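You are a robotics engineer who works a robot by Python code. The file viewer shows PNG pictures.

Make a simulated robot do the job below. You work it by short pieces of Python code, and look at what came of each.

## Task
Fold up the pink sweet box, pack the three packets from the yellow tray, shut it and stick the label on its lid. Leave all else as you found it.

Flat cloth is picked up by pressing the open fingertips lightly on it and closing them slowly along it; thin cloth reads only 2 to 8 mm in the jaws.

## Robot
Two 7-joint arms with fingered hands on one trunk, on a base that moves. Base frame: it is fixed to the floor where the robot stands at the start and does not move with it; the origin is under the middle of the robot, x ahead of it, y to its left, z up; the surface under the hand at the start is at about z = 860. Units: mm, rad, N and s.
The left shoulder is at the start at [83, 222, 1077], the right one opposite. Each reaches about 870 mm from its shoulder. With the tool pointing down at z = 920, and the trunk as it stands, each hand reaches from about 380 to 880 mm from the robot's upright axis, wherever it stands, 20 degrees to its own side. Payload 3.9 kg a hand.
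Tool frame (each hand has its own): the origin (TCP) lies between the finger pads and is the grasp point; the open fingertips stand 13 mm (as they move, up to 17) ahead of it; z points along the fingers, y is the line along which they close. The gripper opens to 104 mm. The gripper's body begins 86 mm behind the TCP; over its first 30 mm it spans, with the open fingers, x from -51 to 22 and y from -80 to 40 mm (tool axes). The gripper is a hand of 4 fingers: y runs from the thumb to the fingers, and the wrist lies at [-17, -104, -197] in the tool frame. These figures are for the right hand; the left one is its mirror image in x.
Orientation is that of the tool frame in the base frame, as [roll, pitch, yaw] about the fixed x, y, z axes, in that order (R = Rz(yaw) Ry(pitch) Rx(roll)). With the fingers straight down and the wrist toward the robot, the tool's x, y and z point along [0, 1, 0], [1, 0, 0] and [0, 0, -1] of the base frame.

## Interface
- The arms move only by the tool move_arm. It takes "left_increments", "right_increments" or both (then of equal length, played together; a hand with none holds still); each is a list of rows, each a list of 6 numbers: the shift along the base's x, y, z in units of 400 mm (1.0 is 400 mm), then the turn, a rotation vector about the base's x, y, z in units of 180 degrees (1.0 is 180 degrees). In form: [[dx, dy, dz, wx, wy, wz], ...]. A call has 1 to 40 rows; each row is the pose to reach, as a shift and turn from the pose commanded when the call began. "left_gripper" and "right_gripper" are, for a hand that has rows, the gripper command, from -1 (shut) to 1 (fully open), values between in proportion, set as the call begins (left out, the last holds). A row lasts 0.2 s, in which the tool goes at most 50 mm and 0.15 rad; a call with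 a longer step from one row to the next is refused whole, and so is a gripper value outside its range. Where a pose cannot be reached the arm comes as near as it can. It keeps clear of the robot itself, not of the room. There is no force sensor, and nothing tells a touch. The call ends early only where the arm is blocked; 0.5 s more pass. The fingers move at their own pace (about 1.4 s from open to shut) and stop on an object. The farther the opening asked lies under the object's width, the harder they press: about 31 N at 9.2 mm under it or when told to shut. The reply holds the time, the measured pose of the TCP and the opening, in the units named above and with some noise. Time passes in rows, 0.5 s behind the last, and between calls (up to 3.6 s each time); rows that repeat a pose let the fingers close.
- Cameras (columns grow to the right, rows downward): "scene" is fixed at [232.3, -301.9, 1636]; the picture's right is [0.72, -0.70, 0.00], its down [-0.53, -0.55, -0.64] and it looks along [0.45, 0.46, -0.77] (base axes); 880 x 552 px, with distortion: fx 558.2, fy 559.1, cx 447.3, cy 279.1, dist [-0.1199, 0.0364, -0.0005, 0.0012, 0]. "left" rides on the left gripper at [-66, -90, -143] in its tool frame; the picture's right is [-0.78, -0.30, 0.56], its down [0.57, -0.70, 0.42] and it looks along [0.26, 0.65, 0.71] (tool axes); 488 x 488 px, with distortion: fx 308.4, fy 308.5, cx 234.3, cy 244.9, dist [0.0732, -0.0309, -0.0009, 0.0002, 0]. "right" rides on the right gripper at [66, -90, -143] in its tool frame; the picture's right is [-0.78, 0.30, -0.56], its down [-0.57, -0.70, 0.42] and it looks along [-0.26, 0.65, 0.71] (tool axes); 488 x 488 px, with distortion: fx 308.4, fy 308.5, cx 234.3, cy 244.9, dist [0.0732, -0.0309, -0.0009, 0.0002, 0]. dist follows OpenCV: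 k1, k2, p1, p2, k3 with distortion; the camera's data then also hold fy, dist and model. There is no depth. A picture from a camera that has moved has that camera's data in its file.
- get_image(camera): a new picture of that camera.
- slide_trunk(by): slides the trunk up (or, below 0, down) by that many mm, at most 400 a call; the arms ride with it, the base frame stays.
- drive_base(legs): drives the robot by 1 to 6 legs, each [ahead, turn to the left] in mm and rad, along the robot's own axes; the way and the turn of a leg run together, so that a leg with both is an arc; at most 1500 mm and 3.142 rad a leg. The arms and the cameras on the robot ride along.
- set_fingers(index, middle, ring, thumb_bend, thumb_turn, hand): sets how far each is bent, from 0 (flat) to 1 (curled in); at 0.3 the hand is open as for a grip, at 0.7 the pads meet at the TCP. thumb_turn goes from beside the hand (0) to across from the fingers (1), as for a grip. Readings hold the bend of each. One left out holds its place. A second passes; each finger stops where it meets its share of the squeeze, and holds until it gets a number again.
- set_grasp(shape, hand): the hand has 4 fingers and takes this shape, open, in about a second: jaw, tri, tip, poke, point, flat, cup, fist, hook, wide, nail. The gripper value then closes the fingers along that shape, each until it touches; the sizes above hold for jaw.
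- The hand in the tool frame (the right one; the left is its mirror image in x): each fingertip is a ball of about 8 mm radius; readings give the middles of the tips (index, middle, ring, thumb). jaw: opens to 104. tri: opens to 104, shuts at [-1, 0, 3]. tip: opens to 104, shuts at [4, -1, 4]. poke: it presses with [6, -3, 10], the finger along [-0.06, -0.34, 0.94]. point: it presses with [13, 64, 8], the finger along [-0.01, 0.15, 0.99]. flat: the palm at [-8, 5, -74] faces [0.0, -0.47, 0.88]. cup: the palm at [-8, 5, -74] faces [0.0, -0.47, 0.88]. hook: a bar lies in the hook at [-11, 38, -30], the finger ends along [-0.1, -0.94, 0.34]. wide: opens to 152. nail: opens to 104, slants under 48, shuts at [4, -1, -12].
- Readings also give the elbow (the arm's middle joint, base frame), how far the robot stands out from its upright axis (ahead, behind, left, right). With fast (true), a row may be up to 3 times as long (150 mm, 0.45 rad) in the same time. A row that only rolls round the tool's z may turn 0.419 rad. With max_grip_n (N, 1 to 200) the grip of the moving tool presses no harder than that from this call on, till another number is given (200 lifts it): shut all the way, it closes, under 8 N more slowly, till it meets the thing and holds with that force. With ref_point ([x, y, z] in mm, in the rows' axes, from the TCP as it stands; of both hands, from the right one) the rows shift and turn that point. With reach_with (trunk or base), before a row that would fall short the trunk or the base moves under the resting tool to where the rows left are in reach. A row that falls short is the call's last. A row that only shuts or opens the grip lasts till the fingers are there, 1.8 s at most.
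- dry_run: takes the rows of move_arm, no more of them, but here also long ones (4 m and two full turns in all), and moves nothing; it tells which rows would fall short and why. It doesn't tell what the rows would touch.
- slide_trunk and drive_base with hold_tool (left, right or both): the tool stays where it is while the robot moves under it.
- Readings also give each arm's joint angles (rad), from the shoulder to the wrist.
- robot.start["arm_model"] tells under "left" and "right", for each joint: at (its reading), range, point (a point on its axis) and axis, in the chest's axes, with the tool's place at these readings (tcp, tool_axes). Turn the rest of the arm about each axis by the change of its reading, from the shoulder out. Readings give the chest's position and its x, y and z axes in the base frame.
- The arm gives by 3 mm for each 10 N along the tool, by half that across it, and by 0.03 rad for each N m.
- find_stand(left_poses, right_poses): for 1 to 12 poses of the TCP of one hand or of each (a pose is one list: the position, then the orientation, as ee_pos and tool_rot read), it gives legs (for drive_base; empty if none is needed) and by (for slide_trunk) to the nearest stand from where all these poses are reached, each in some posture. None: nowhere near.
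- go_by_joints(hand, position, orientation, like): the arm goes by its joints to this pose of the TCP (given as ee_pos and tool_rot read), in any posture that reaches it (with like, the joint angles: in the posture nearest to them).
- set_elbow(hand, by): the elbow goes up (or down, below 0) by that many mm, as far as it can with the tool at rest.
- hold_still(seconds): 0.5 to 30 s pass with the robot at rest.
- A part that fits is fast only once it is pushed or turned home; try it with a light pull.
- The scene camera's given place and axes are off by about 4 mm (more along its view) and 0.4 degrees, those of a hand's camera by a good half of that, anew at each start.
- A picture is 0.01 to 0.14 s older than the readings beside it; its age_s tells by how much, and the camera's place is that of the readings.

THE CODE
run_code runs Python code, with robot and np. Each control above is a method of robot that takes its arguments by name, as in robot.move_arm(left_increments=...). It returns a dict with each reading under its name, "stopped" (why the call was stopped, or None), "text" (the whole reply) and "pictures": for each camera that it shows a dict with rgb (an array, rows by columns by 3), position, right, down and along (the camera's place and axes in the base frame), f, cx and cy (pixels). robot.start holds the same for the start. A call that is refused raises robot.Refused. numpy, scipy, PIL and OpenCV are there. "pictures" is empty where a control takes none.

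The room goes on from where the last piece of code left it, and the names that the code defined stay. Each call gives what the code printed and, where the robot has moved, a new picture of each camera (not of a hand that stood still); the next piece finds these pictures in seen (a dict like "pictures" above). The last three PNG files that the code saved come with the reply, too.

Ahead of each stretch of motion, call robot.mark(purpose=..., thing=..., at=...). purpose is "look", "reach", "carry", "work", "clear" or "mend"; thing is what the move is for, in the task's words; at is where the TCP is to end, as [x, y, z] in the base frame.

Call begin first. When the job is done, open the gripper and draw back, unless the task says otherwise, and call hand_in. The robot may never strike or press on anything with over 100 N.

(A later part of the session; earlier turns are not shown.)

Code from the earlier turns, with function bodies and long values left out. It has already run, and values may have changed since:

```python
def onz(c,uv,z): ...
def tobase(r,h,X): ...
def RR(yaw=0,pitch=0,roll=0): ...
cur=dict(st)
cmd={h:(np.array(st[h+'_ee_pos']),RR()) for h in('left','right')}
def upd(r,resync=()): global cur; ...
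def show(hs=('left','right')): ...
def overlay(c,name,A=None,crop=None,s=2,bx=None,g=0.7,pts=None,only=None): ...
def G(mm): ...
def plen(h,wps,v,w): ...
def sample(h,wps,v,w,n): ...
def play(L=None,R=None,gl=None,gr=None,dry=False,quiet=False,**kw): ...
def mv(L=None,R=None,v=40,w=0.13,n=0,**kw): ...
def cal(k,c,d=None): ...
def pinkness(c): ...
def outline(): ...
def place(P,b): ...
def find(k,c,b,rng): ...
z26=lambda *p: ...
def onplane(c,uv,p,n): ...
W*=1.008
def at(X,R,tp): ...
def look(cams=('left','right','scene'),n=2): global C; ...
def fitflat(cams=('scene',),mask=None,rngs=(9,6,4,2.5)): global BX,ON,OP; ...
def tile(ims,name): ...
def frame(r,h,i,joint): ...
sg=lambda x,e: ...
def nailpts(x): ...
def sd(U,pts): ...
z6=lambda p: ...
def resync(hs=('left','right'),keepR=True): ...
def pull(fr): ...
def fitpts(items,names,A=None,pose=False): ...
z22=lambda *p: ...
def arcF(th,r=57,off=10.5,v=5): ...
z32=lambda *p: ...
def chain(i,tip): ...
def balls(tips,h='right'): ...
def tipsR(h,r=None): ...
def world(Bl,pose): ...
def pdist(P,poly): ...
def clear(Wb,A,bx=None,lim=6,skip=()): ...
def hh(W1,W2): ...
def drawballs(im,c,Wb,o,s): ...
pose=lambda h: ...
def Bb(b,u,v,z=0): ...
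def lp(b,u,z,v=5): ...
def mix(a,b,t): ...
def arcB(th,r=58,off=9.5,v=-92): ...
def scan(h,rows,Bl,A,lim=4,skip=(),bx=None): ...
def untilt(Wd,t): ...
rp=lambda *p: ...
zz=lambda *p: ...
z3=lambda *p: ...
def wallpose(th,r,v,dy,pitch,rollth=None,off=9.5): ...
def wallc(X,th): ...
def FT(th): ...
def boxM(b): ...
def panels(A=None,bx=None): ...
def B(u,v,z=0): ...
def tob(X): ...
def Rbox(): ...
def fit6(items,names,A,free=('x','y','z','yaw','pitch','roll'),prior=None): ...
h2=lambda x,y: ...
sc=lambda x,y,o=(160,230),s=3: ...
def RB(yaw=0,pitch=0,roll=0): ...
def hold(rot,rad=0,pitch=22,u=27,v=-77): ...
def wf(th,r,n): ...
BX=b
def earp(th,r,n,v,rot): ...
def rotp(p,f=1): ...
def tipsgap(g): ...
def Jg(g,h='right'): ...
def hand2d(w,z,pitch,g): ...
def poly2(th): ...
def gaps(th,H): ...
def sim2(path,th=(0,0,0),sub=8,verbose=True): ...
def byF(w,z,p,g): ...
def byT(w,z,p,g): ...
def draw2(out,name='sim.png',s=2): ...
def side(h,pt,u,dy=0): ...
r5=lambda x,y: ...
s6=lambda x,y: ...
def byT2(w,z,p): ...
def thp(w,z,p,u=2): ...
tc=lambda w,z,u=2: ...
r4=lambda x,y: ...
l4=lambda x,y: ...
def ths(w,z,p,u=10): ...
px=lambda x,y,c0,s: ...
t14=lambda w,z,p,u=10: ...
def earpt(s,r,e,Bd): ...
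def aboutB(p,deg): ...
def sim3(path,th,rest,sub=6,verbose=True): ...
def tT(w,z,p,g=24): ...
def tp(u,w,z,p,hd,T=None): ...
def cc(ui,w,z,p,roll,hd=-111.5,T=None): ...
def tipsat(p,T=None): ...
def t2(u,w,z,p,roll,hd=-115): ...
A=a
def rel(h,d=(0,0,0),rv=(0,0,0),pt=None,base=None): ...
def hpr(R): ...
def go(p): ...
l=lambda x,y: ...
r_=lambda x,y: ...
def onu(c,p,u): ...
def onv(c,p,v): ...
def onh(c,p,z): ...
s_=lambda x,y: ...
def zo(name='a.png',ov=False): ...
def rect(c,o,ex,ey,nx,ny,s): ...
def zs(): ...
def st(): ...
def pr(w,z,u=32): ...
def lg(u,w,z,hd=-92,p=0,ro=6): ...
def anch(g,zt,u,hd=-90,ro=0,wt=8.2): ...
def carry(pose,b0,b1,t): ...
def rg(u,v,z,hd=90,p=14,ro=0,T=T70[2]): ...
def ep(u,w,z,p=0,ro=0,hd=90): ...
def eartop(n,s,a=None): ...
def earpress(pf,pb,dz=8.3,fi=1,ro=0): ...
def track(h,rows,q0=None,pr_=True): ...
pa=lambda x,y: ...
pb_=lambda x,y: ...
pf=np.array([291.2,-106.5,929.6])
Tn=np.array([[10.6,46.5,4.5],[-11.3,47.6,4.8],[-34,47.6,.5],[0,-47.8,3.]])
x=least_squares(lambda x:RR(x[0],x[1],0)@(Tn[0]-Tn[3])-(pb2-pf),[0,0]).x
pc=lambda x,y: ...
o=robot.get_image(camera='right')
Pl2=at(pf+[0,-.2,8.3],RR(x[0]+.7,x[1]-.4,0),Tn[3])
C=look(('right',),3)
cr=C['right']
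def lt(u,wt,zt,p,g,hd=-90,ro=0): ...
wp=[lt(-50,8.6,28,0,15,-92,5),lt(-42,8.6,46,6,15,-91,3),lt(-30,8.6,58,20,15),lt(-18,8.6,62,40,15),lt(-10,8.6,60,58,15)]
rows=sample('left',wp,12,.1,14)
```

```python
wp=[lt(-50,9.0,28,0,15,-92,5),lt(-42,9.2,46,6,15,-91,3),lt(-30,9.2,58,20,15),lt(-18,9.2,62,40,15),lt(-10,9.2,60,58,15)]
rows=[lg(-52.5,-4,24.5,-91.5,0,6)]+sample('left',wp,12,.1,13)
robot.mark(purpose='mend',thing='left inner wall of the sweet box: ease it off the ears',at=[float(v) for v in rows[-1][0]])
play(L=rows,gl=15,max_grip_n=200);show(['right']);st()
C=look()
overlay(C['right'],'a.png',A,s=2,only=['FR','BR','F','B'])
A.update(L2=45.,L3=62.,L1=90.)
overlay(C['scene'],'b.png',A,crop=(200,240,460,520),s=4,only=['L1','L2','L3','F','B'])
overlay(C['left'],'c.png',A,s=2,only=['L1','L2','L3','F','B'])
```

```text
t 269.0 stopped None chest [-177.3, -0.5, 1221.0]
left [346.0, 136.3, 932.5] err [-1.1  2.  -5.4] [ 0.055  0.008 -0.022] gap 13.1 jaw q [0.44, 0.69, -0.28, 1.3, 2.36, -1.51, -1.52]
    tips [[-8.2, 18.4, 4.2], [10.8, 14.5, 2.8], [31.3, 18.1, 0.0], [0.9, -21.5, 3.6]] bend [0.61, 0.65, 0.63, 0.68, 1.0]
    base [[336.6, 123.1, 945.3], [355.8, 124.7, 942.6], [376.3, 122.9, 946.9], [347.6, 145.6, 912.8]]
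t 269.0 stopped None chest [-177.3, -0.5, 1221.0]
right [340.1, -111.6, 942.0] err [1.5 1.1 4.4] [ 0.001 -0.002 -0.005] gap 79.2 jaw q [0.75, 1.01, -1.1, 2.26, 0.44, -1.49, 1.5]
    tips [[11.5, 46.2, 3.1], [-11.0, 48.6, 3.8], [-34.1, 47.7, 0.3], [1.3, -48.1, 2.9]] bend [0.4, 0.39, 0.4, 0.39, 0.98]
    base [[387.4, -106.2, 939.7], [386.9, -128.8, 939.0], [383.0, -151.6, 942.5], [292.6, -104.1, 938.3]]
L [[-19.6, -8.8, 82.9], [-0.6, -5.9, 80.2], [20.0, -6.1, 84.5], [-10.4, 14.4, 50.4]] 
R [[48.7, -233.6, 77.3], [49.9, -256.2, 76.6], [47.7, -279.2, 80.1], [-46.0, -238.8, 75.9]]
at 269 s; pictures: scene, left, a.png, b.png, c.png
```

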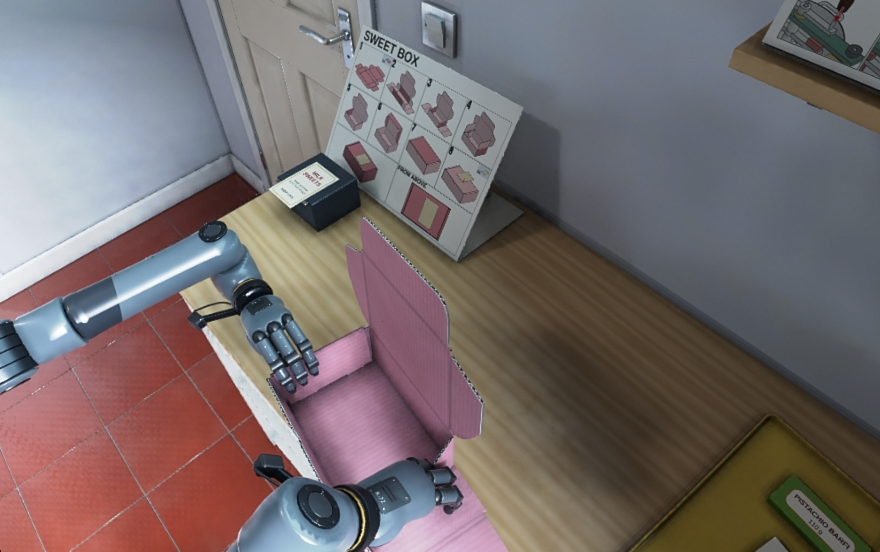

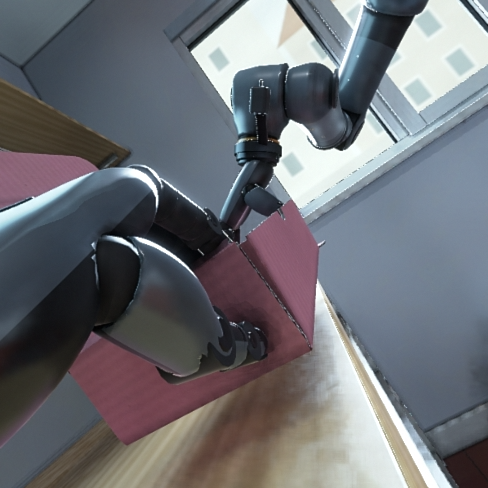

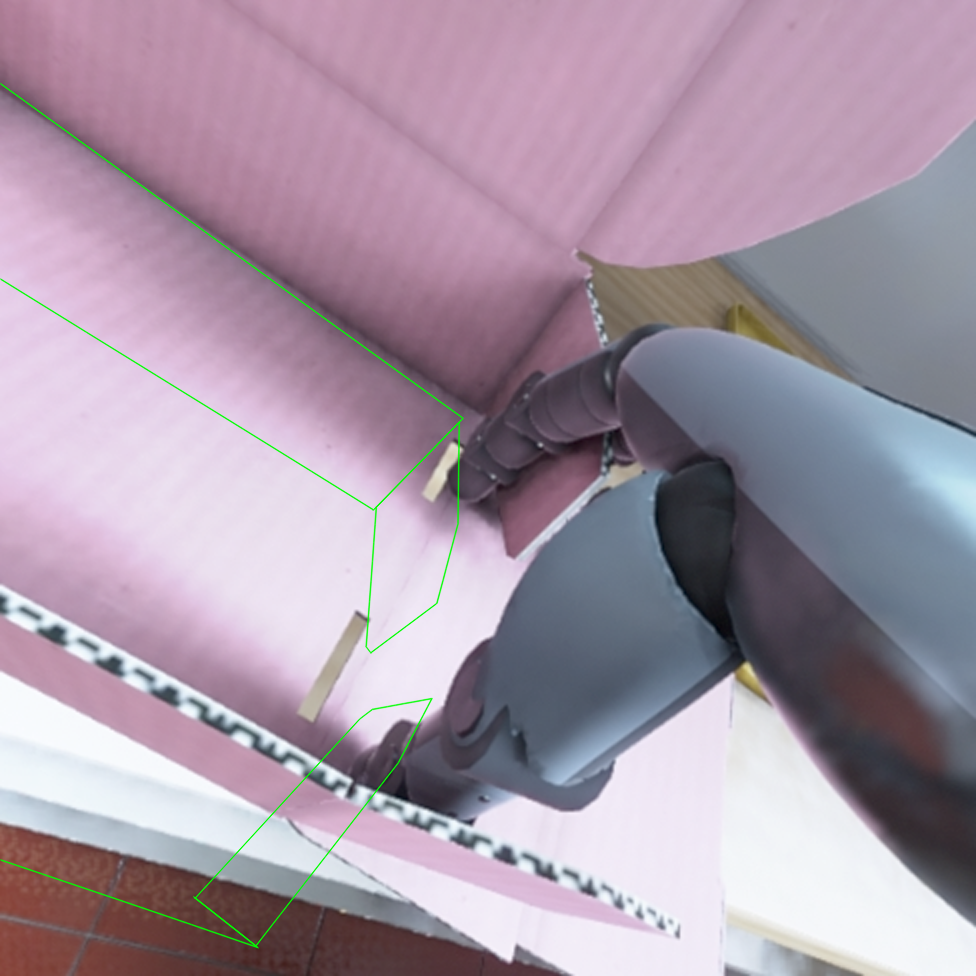

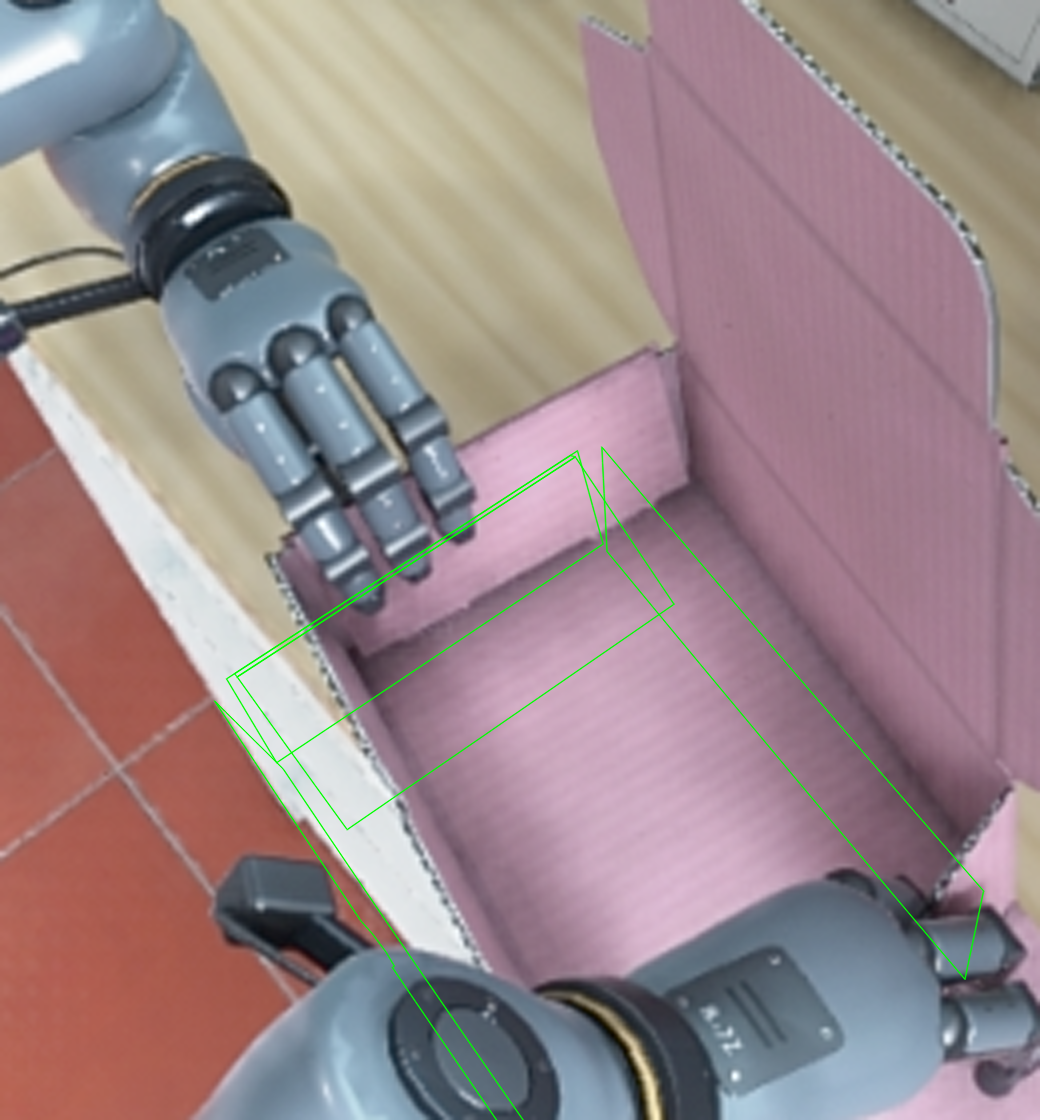

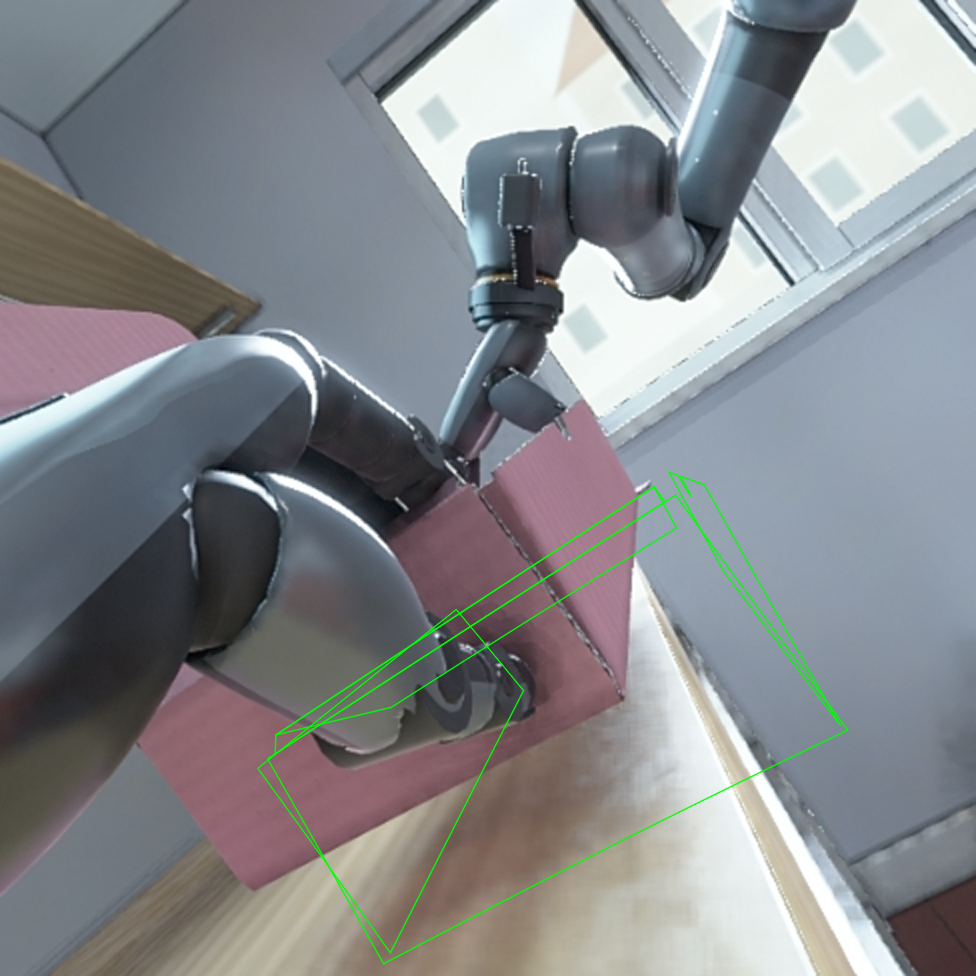

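```python
cr=C['right'];cs=C['scene'];cl=C['left']
h2_=lambda x,y:px(x,y,(0,0),2);s4=lambda x,y:px(x,y,(200,240),4)
items=[(cl,'L1',0,h2_(622,697)),(cl,'L1',3,h2_(252,888)),(cl,'L1',1,h2_(476,487)),(cl,'F',2,h2_(495,470)),(cl,'F',8,h2_(583,400)),
(cs,'F',2,s4(270,556)),(cs,'L1',2,s4(655,346)),(cs,'DL',5,s4(585,20)),(cs,'B',3,s4(1008,788)) if False else (cs,'BR',5,s4(1008,790)),(cs,'base',2,s4(692,482)),
(cr,'BR',5,h2_(588,278)),(cr,'BR',3,h2_(607,482)),(cr,'BR',2,h2_(514,556)),(cr,'R1',0,h2_(286,819)),(cr,'R1',1,h2_(513,961)),(cr,'FR',3,h2_(678,928))]
A.update(L2=60.,L3=107.)
BX0=dict(BX)
a,b=fit6(items,['F','B','FR','BR','L1','R1','lid'],dict(A,R1=0.),prior={'lid':(0,3)})
overlay(cr,'a.png',a,s=2,bx=b);overlay(cs,'b.png',a,crop=(200,200,520,552),s=3,bx=b);overlay(cl,'c.png',a,s=2,bx=b)
M,t=boxM(b);print(((tobase(cur,'left',cur['left_fingertips'])-t)@M-[0,W,0]).round(1).tolist(),((tobase(cur,'right',cur['right_fingertips'])-t)@M).round(1).tolist())
```

```text
{'F': 83.7, 'B': 83.4, 'FR': 8.8, 'BR': 65.7, 'L1': 91.0, 'R1': -9.2, 'lid': -0.2} {'x': 374.9, 'y': 11.5, 'z': 913.7, 'yaw': -10.9, 'pitch': -0.9, 'roll': -8.7} res [0.8 1.8 3.5 1.9 2.1 0.9 0.8 1.9 2.4 4.6 0.5 1.6 4.7 0.4 0.8 0.3]
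[[-58.1, -19.2, 47.7], [-39.6, -13.7, 45.6], [-19.1, -12.2, 49.8], [-52.2, 9.6, 19.2]] [[35.0, -115.8, 8.0], [38.7, -137.7, 3.9], [39.2, -161.1, 3.8], [-58.5, -131.4, 5.6]]
at 269 s; pictures: a.png, b.png, c.png
```

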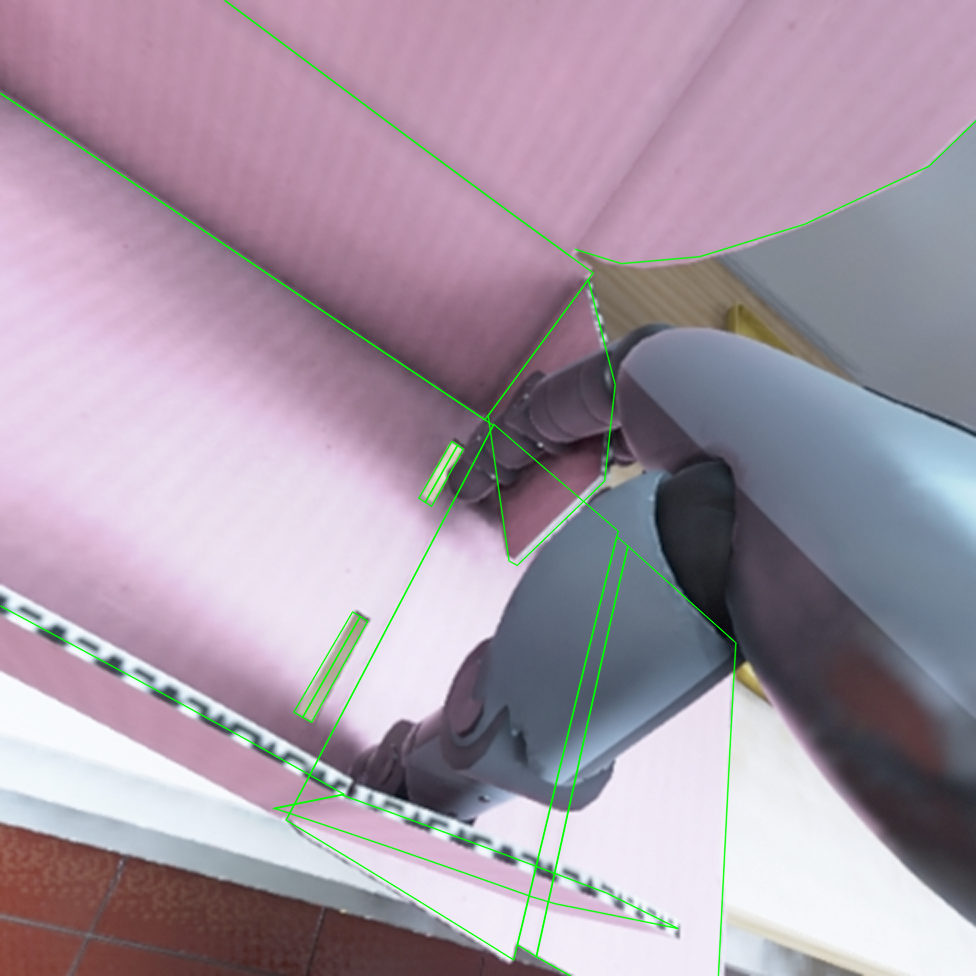

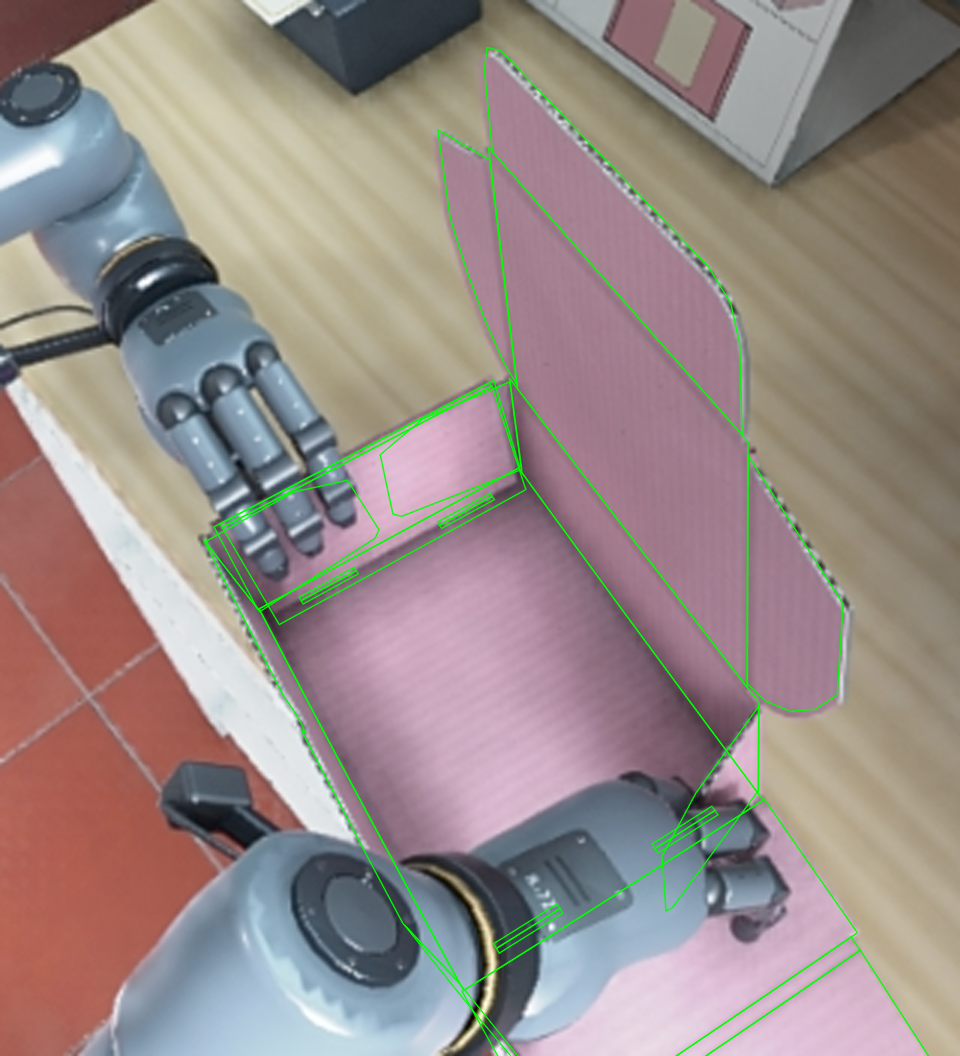

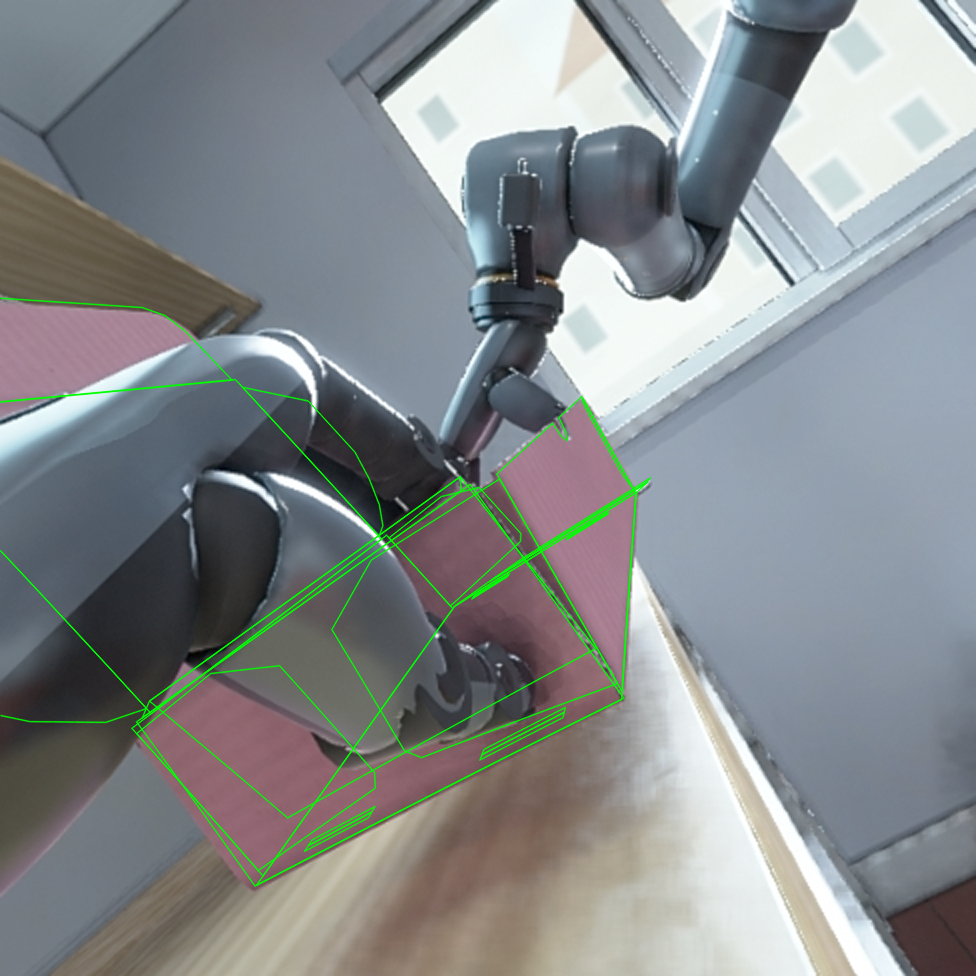

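```python
bnow=b;bt=dict(x=363.,y=13.,z=863.2,yaw=-10.,pitch=0.,roll=0.)
def tf(pose_,b0,b1):
    M0,t0=boxM(b0);M1,t1=boxM(b1);Q=M1@M0.T;return (Q@(pose_[0]-t0)+t1,Q@pose_[1])
Lt=tf(pose('left'),bnow,bt)
rowsL=sample('left',[Lt],12,.06,7)
Rt=(cmd['right'][0]+[10,0,26],cmd['right'][1])
rowsR=[cmd['right']]*3+sample('right',[Rt],12,.06,4)
print(Lt[0],hpr(Lt[1]),clear(world(balls(tipsR('left'),'left'),Lt),A,bt,lim=25,skip=('L1','L2','L3','FL','BL')))
if play(L=rowsL,R=rowsR,dry=True):
    robot.mark(purpose='mend',thing='set the lifted sweet box back on the table',at=[float(v) for v in Lt[0]])
    play(L=rowsL,R=rowsR)
    BX.update(bt);BX['z']=862.4;st()
    C=look();A.update(FR=60.,BR=72.,F=83.5,B=83.2,L1=91.)
    overlay(C['right'],'a.png',A,s=2);overlay(C['scene'],'b.png',A,crop=(200,200,520,552),s=3);overlay(C['left'],'c.png',A,s=2)
```

```text
[331.73348808 132.97731939 900.43609386] (np.float64(-90.13364549773684), np.float64(46.12854416154511), np.float64(-0.824531578596396)) {'base': ('thumbT', 12.1), 'F': ('indexT', 11.9), 'table': ('thumbT', 14.0)}
every row is in reach
t 271.0 stopped None chest [-176.3, 0.0, 1220.7]
left [331.1, 131.2, 899.4] err [-0.6 -1.8 -1. ] [ 0.011  0.002 -0.011] gap 10.5 jaw q [0.4, 0.75, -0.35, 1.42, 2.26, -1.4, -1.51]
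    tips [[-8.0, 12.2, 3.4], [11.3, 13.6, 3.1], [30.9, 14.5, -1.9], [0.9, -9.9, 1.5]] bend [0.68, 0.67, 0.67, 0.67, 1.0]
    base [[322.3, 121.0, 905.9], [341.4, 118.5, 906.7], [361.3, 119.6, 910.6], [332.4, 137.0, 891.3]]
right [347.9, -113.2, 964.7] err [-0.7 -0.5  1.1] [-0.016  0.008 -0.001] gap 74.8 jaw q [0.8, 1.0, -1.06, 2.25, 0.51, -1.53, 1.47]
    tips [[9.9, 36.7, 5.0], [-11.0, 52.9, 3.6], [-34.1, 43.2, 0.1], [-0.3, -36.0, 3.8]] bend [0.47, 0.35, 0.43, 0.43, 1.0]
    base [[385.6, -108.1, 959.9], [399.0, -130.8, 961.8], [386.5, -152.4, 965.6], [312.2, -109.1, 960.6]]
L [[-58.9, -16.1, 43.5], [-39.6, -15.3, 44.3], [-20.2, -10.7, 48.2], [-51.7, 1.4, 28.9]] 
R [[43.3, -230.7, 97.5], [60.5, -250.8, 99.4], [51.9, -274.2, 103.2], [-28.9, -244.4, 98.2]]
at 271 s; pictures: scene, right, left, a.png, b.png, c.png
```

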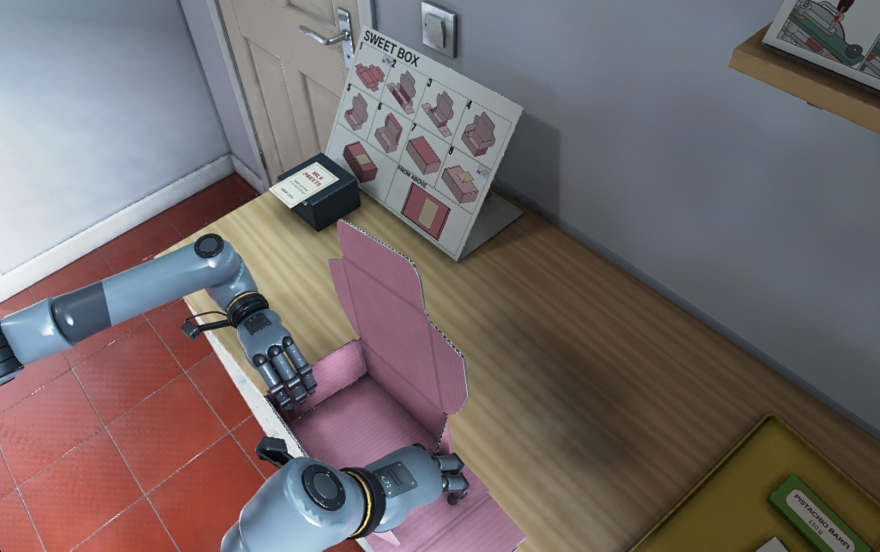

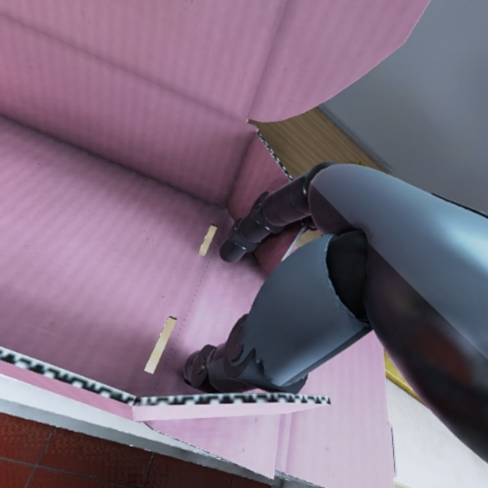

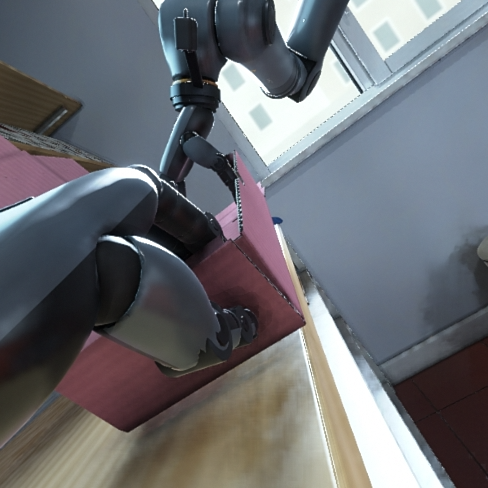

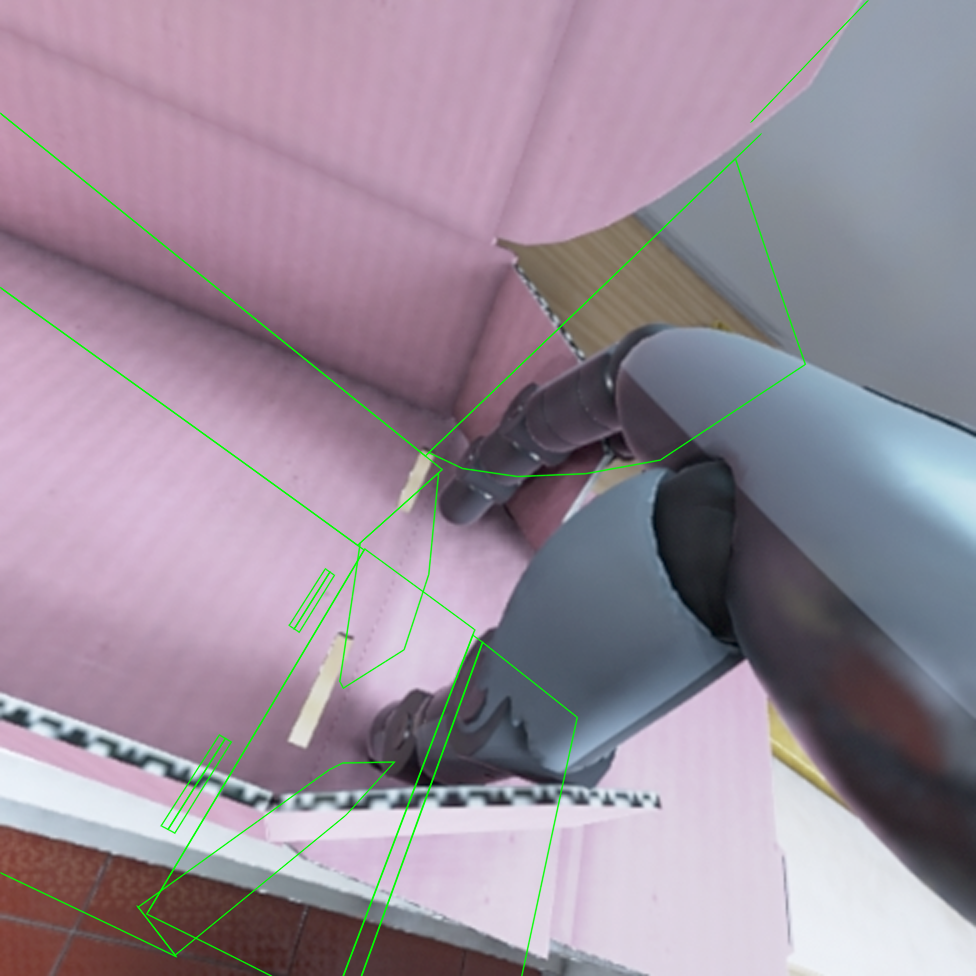

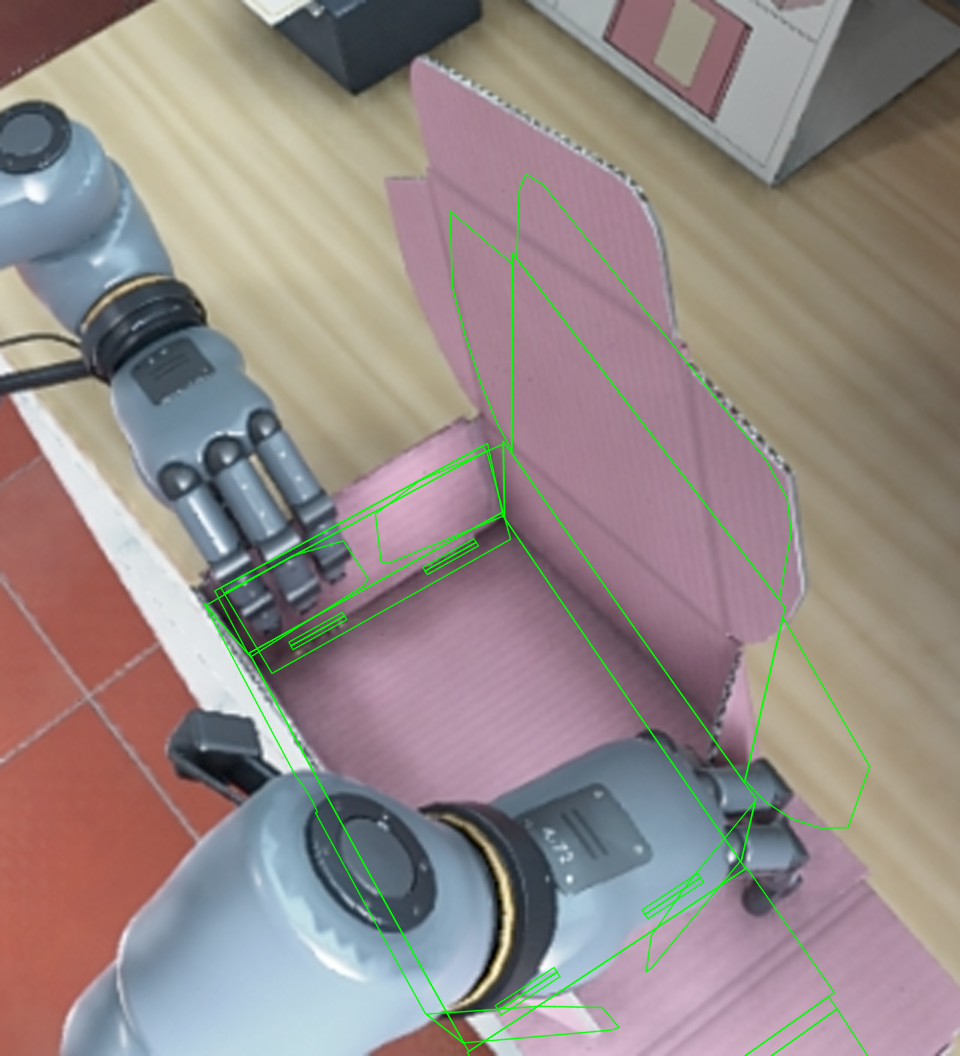

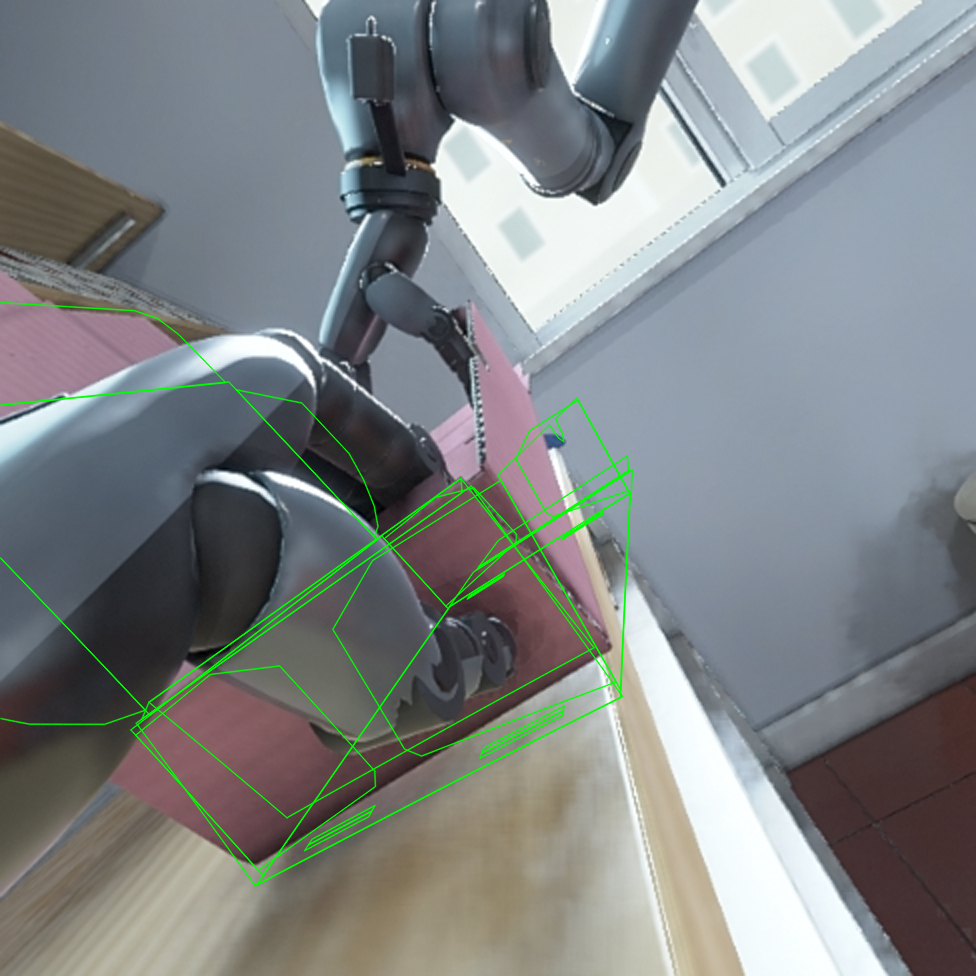

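```python
cr=C['right'];cs=C['scene'];cl=C['left']
s3=lambda x,y:px(x,y,(200,200),3)
items=[(cl,'L1',0,h2_(609,648)),(cl,'L1',3,h2_(252,863)),(cl,'L1',1,h2_(463,478)),(cl,'F',2,h2_(484,470)),(cl,'F',8,h2_(470,305)),
(cs,'F',2,s3(196,588)),(cs,'L1',2,s3(467,419)),(cs,'DL',5,s3(386,179)),(cs,'BR',5,s3(741,648)),(cs,'DR',5,s3(792,470)),
(cr,'BR',5,h2_(514,262)),(cr,'BR',0,h2_(452,415)),(cr,'R1',1,h2_(547,957)),(cr,'FR',3,h2_(660,800)),(cr,'F',8,h2_(268,803))]
BXs=dict(BX);BX.update(roll=-22,z=905)
a,b=fit6(items,['F','B','FR','BR','L1','R1','lid'],dict(A,R1=-10.,FR=30.),prior={'lid':(0,3),'BR':(60,10)});BX.update(BXs)
overlay(cr,'a.png',a,s=2,bx=b);overlay(cs,'b.png',a,crop=(200,200,520,552),s=3,bx=b)
M,t=boxM(b);print(((tobase(cur,'left',cur['left_fingertips'])-t)@M-[0,W,0]).round(1).tolist(),((tobase(cur,'right',cur['right_fingertips'])-t)@M).round(1).tolist())
print(panels(a,b)['base'].round(1))
print(clear(world(balls(tipsR('right')),pose('right')),a,b,lim=8))
r=robot.hold_still(seconds=0.5);upd(r);show()
```

```text
{'F': 84.7, 'B': 82.7, 'FR': 20.4, 'BR': 60.0, 'L1': 92.8, 'R1': -8.7, 'lid': 0.4} {'x': 370.7, 'y': 8.1, 'z': 908.2, 'yaw': -5.6, 'pitch': 0.2, 'roll': -20.2} res [0.6 2.1 0.6 0.6 1.5 0.8 0.3 1.8 1.2 3.  0.9 1.8 1.4 2.9 0.5]
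[[-59.2, -13.6, 34.7], [-39.9, -14.5, 35.4], [-20.3, -12.9, 40.2], [-50.7, 7.3, 26.9]] [[26.0, -125.0, 9.2], [41.6, -145.7, 3.7], [31.2, -168.4, -0.6], [-47.0, -132.8, 6.7]]
[[ 286.9  -92.5  948.4]
 [ 307.8  123.2  868.6]
 [ 454.5  108.7  868. ]
 [ 433.6 -106.9  947.7]]
{'base': ('indexT', 4.0), 'FR': ('thumb1', -4.8), 'BR': ('index0', -11.0), 'R1': ('ringT', -1.4)}
t 271.6 stopped None chest [-176.4, 0.1, 1220.7]
left [330.9, 131.1, 899.2] err [-0.8 -1.9 -1.2] [ 0.01   0.002 -0.012] gap 11.0 jaw q [0.4, 0.75, -0.35, 1.42, 2.26, -1.41, -1.51]
    tips [[-7.6, 13.6, 2.6], [11.3, 13.6, 3.1], [31.4, 14.2, -1.5], [1.5, -9.3, 2.9]] bend [0.68, 0.66, 0.67, 0.67, 1.0]
    base [[322.4, 120.5, 907.2], [341.2, 118.4, 906.6], [361.5, 119.4, 909.9], [332.7, 135.4, 890.5]]
right [348.2, -113.7, 965.1] err [-0.4 -1.   1.5] [-0.009  0.007 -0.008] gap 78.2 jaw q [0.8, 1.01, -1.05, 2.26, 0.51, -1.53, 1.47]
    tips [[10.5, 41.5, 5.1], [-10.6, 54.9, 2.7], [-34.1, 43.2, 0.1], [-0.1, -42.4, 2.9]] bend [0.44, 0.34, 0.43, 0.42, 0.99]
    base [[390.8, -108.8, 960.3], [401.2, -131.5, 963.0], [386.5, -153.2, 965.8], [306.2, -108.2, 961.8]]
at 272 s; pictures: scene, right, a.png, b.png
```

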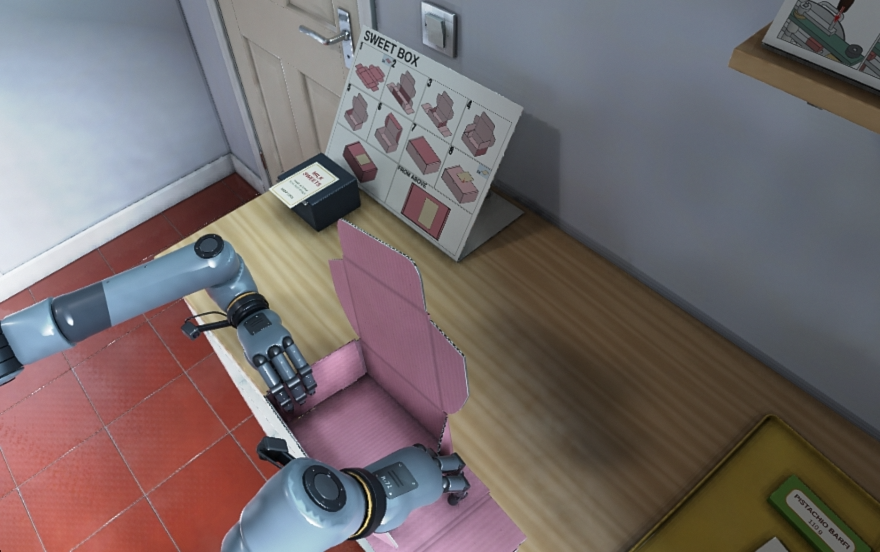

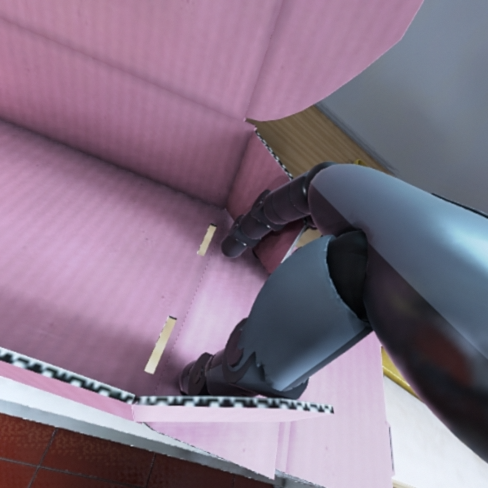

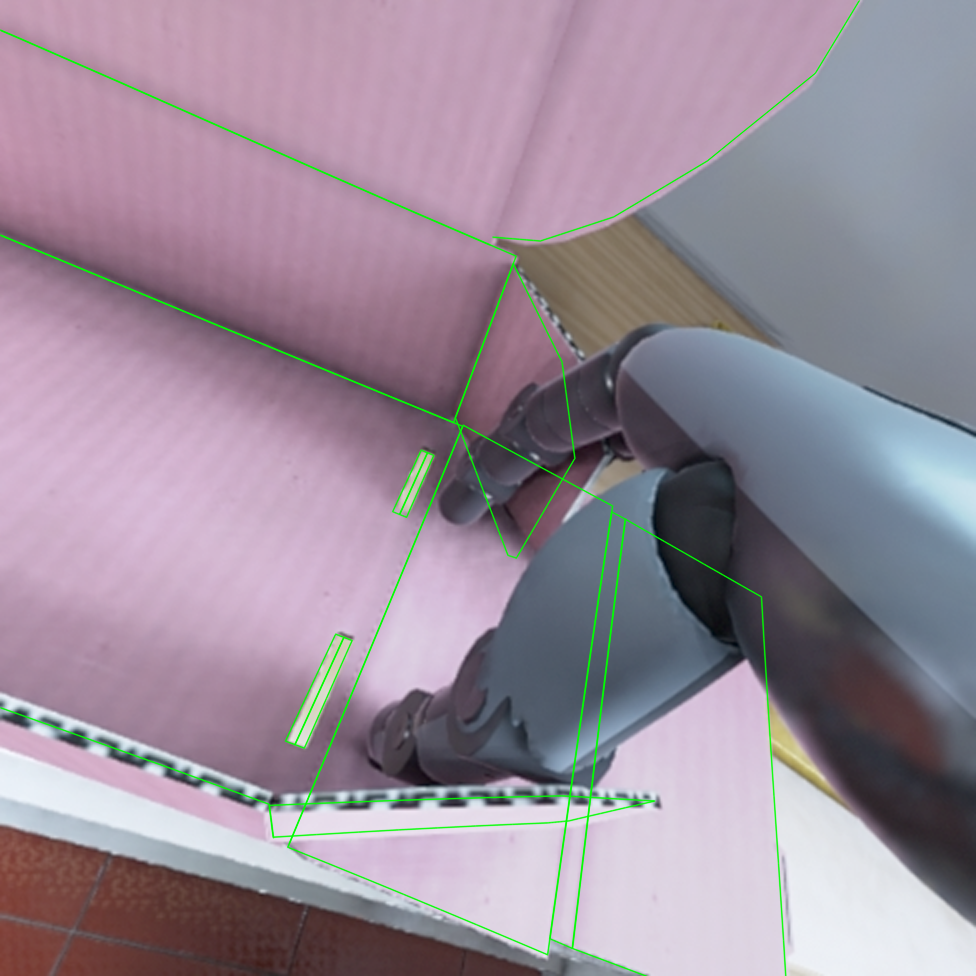

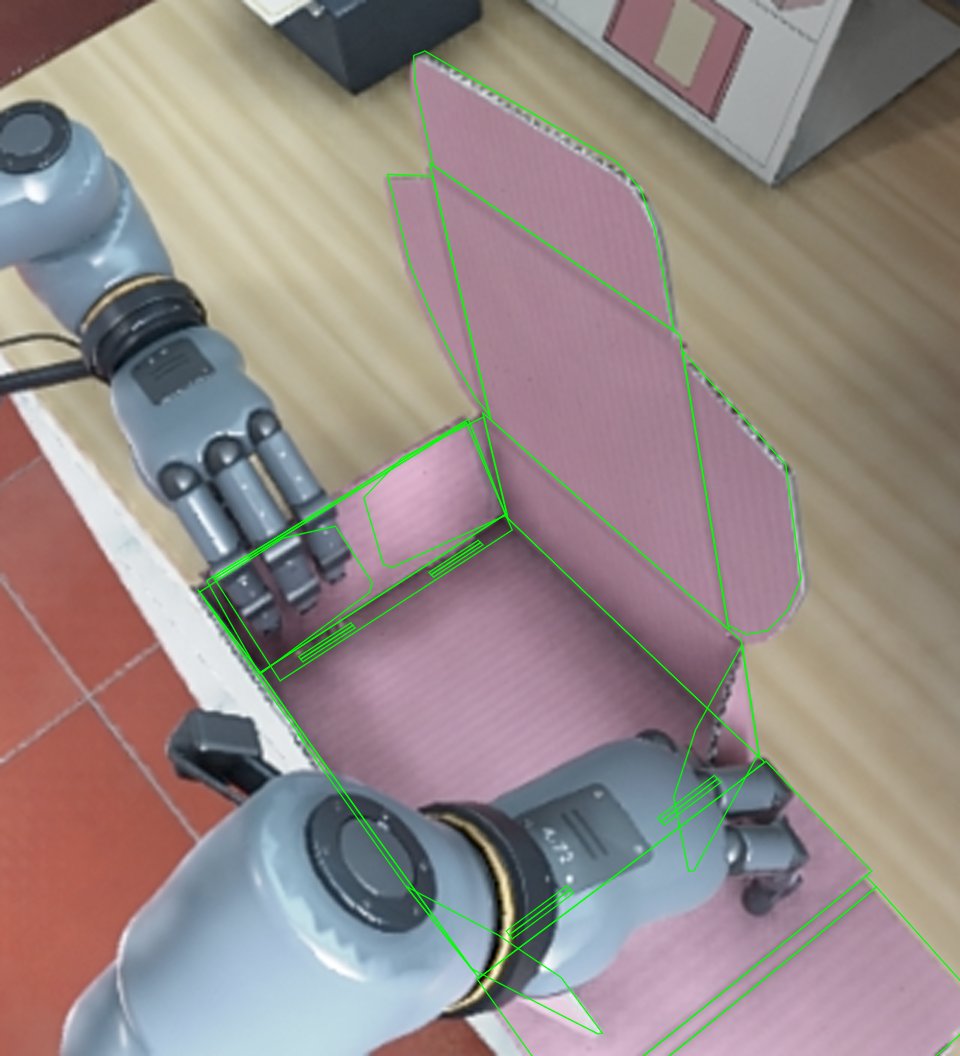

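```python
bt=dict(x=365.,y=1.7,z=862.4,yaw=-8.,pitch=0.,roll=0.);bnow=b
BX.update(bt)
Tt=np.array([1.2,-9.6,2.2])
Lt=at(B(-50.7,W+7.3,26.5),RB(-90,8,1),Tt)
Ti=np.array([10.6,46.,4.5])
Rt=at(B(40,-114,12),RB(-3,1,0),Ti)
n=8
rowsL=sample('left',[Lt],12,.1,n);rowsR=sample('right',[Rt],12,.1,n)
print(Lt[0],Rt[0],clear(world(Jg(79),Rt),dict(A,FR=30.,BR=70.),lim=5))
if play(L=rowsL,R=rowsR,dry=True):
    robot.mark(purpose='mend',thing='lay the tilted sweet box flat on the table',at=[float(v) for v in Rt[0]])
    play(L=rowsL,R=rowsR);st()
    C=look()
    overlay(C['right'],'a.png',A,s=2);overlay(C['scene'],'b.png',A,crop=(200,200,520,552),s=3);overlay(C['left'],'c.png',A,s=2)
```

```text
[329.34284512 121.34247653 892.39317333] [ 341.49734785 -118.3718697   878.09650393] {'base': ('indexT', 1.3), 'FR': ('thumb2', 1.5), 'BR': ('middle0', -2.9), 'R1': ('middleT', 1.3), 'table': ('indexT', 4.7)}
every row is in reach
t 274.7 stopped None chest [-177.3, 0.5, 1221.2]
left [329.2, 120.0, 892.1] err [-0.1 -1.3 -0.3] [ 0.006  0.008 -0.003] gap 9.1 jaw q [0.6, 0.93, -0.66, 1.81, 1.75, -1.23, -1.05]
    tips [[-8.3, 13.4, 4.3], [11.3, 12.3, 2.8], [31.0, 11.7, -1.8], [0.4, -7.8, 1.7]] bend [0.66, 0.66, 0.69, 0.68, 1.0]
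    base [[319.0, 107.5, 889.6], [338.6, 106.0, 891.1], [358.2, 104.3, 895.7], [330.7, 127.4, 889.4]]
right [342.5, -115.7, 881.3] err [1.  2.7 3.2] [-0.005  0.004  0.   ] gap 80.5 jaw q [0.69, 0.94, -1.18, 2.14, 0.3, -1.44, 1.58]
    tips [[11.1, 47.0, 3.9], [-11.2, 47.3, 4.2], [-33.2, 46.2, -0.7], [-0.1, -50.8, 2.9]] bend [0.4, 0.4, 0.4, 0.38, 0.98]
    base [[390.8, -113.8, 878.0], [386.8, -135.7, 877.9], [381.5, -157.1, 882.9], [292.7, -106.1, 877.7]]
L [[-60.2, -17.1, 27.2], [-40.6, -15.8, 28.7], [-21.0, -14.7, 33.3], [-51.5, 4.3, 27.0]] 
R [[41.6, -226.2, 15.6], [40.8, -248.5, 15.5], [38.4, -270.3, 20.5], [-56.6, -232.3, 15.3]]
at 275 s; pictures: scene, right, left, a.png, b.png, c.png
```

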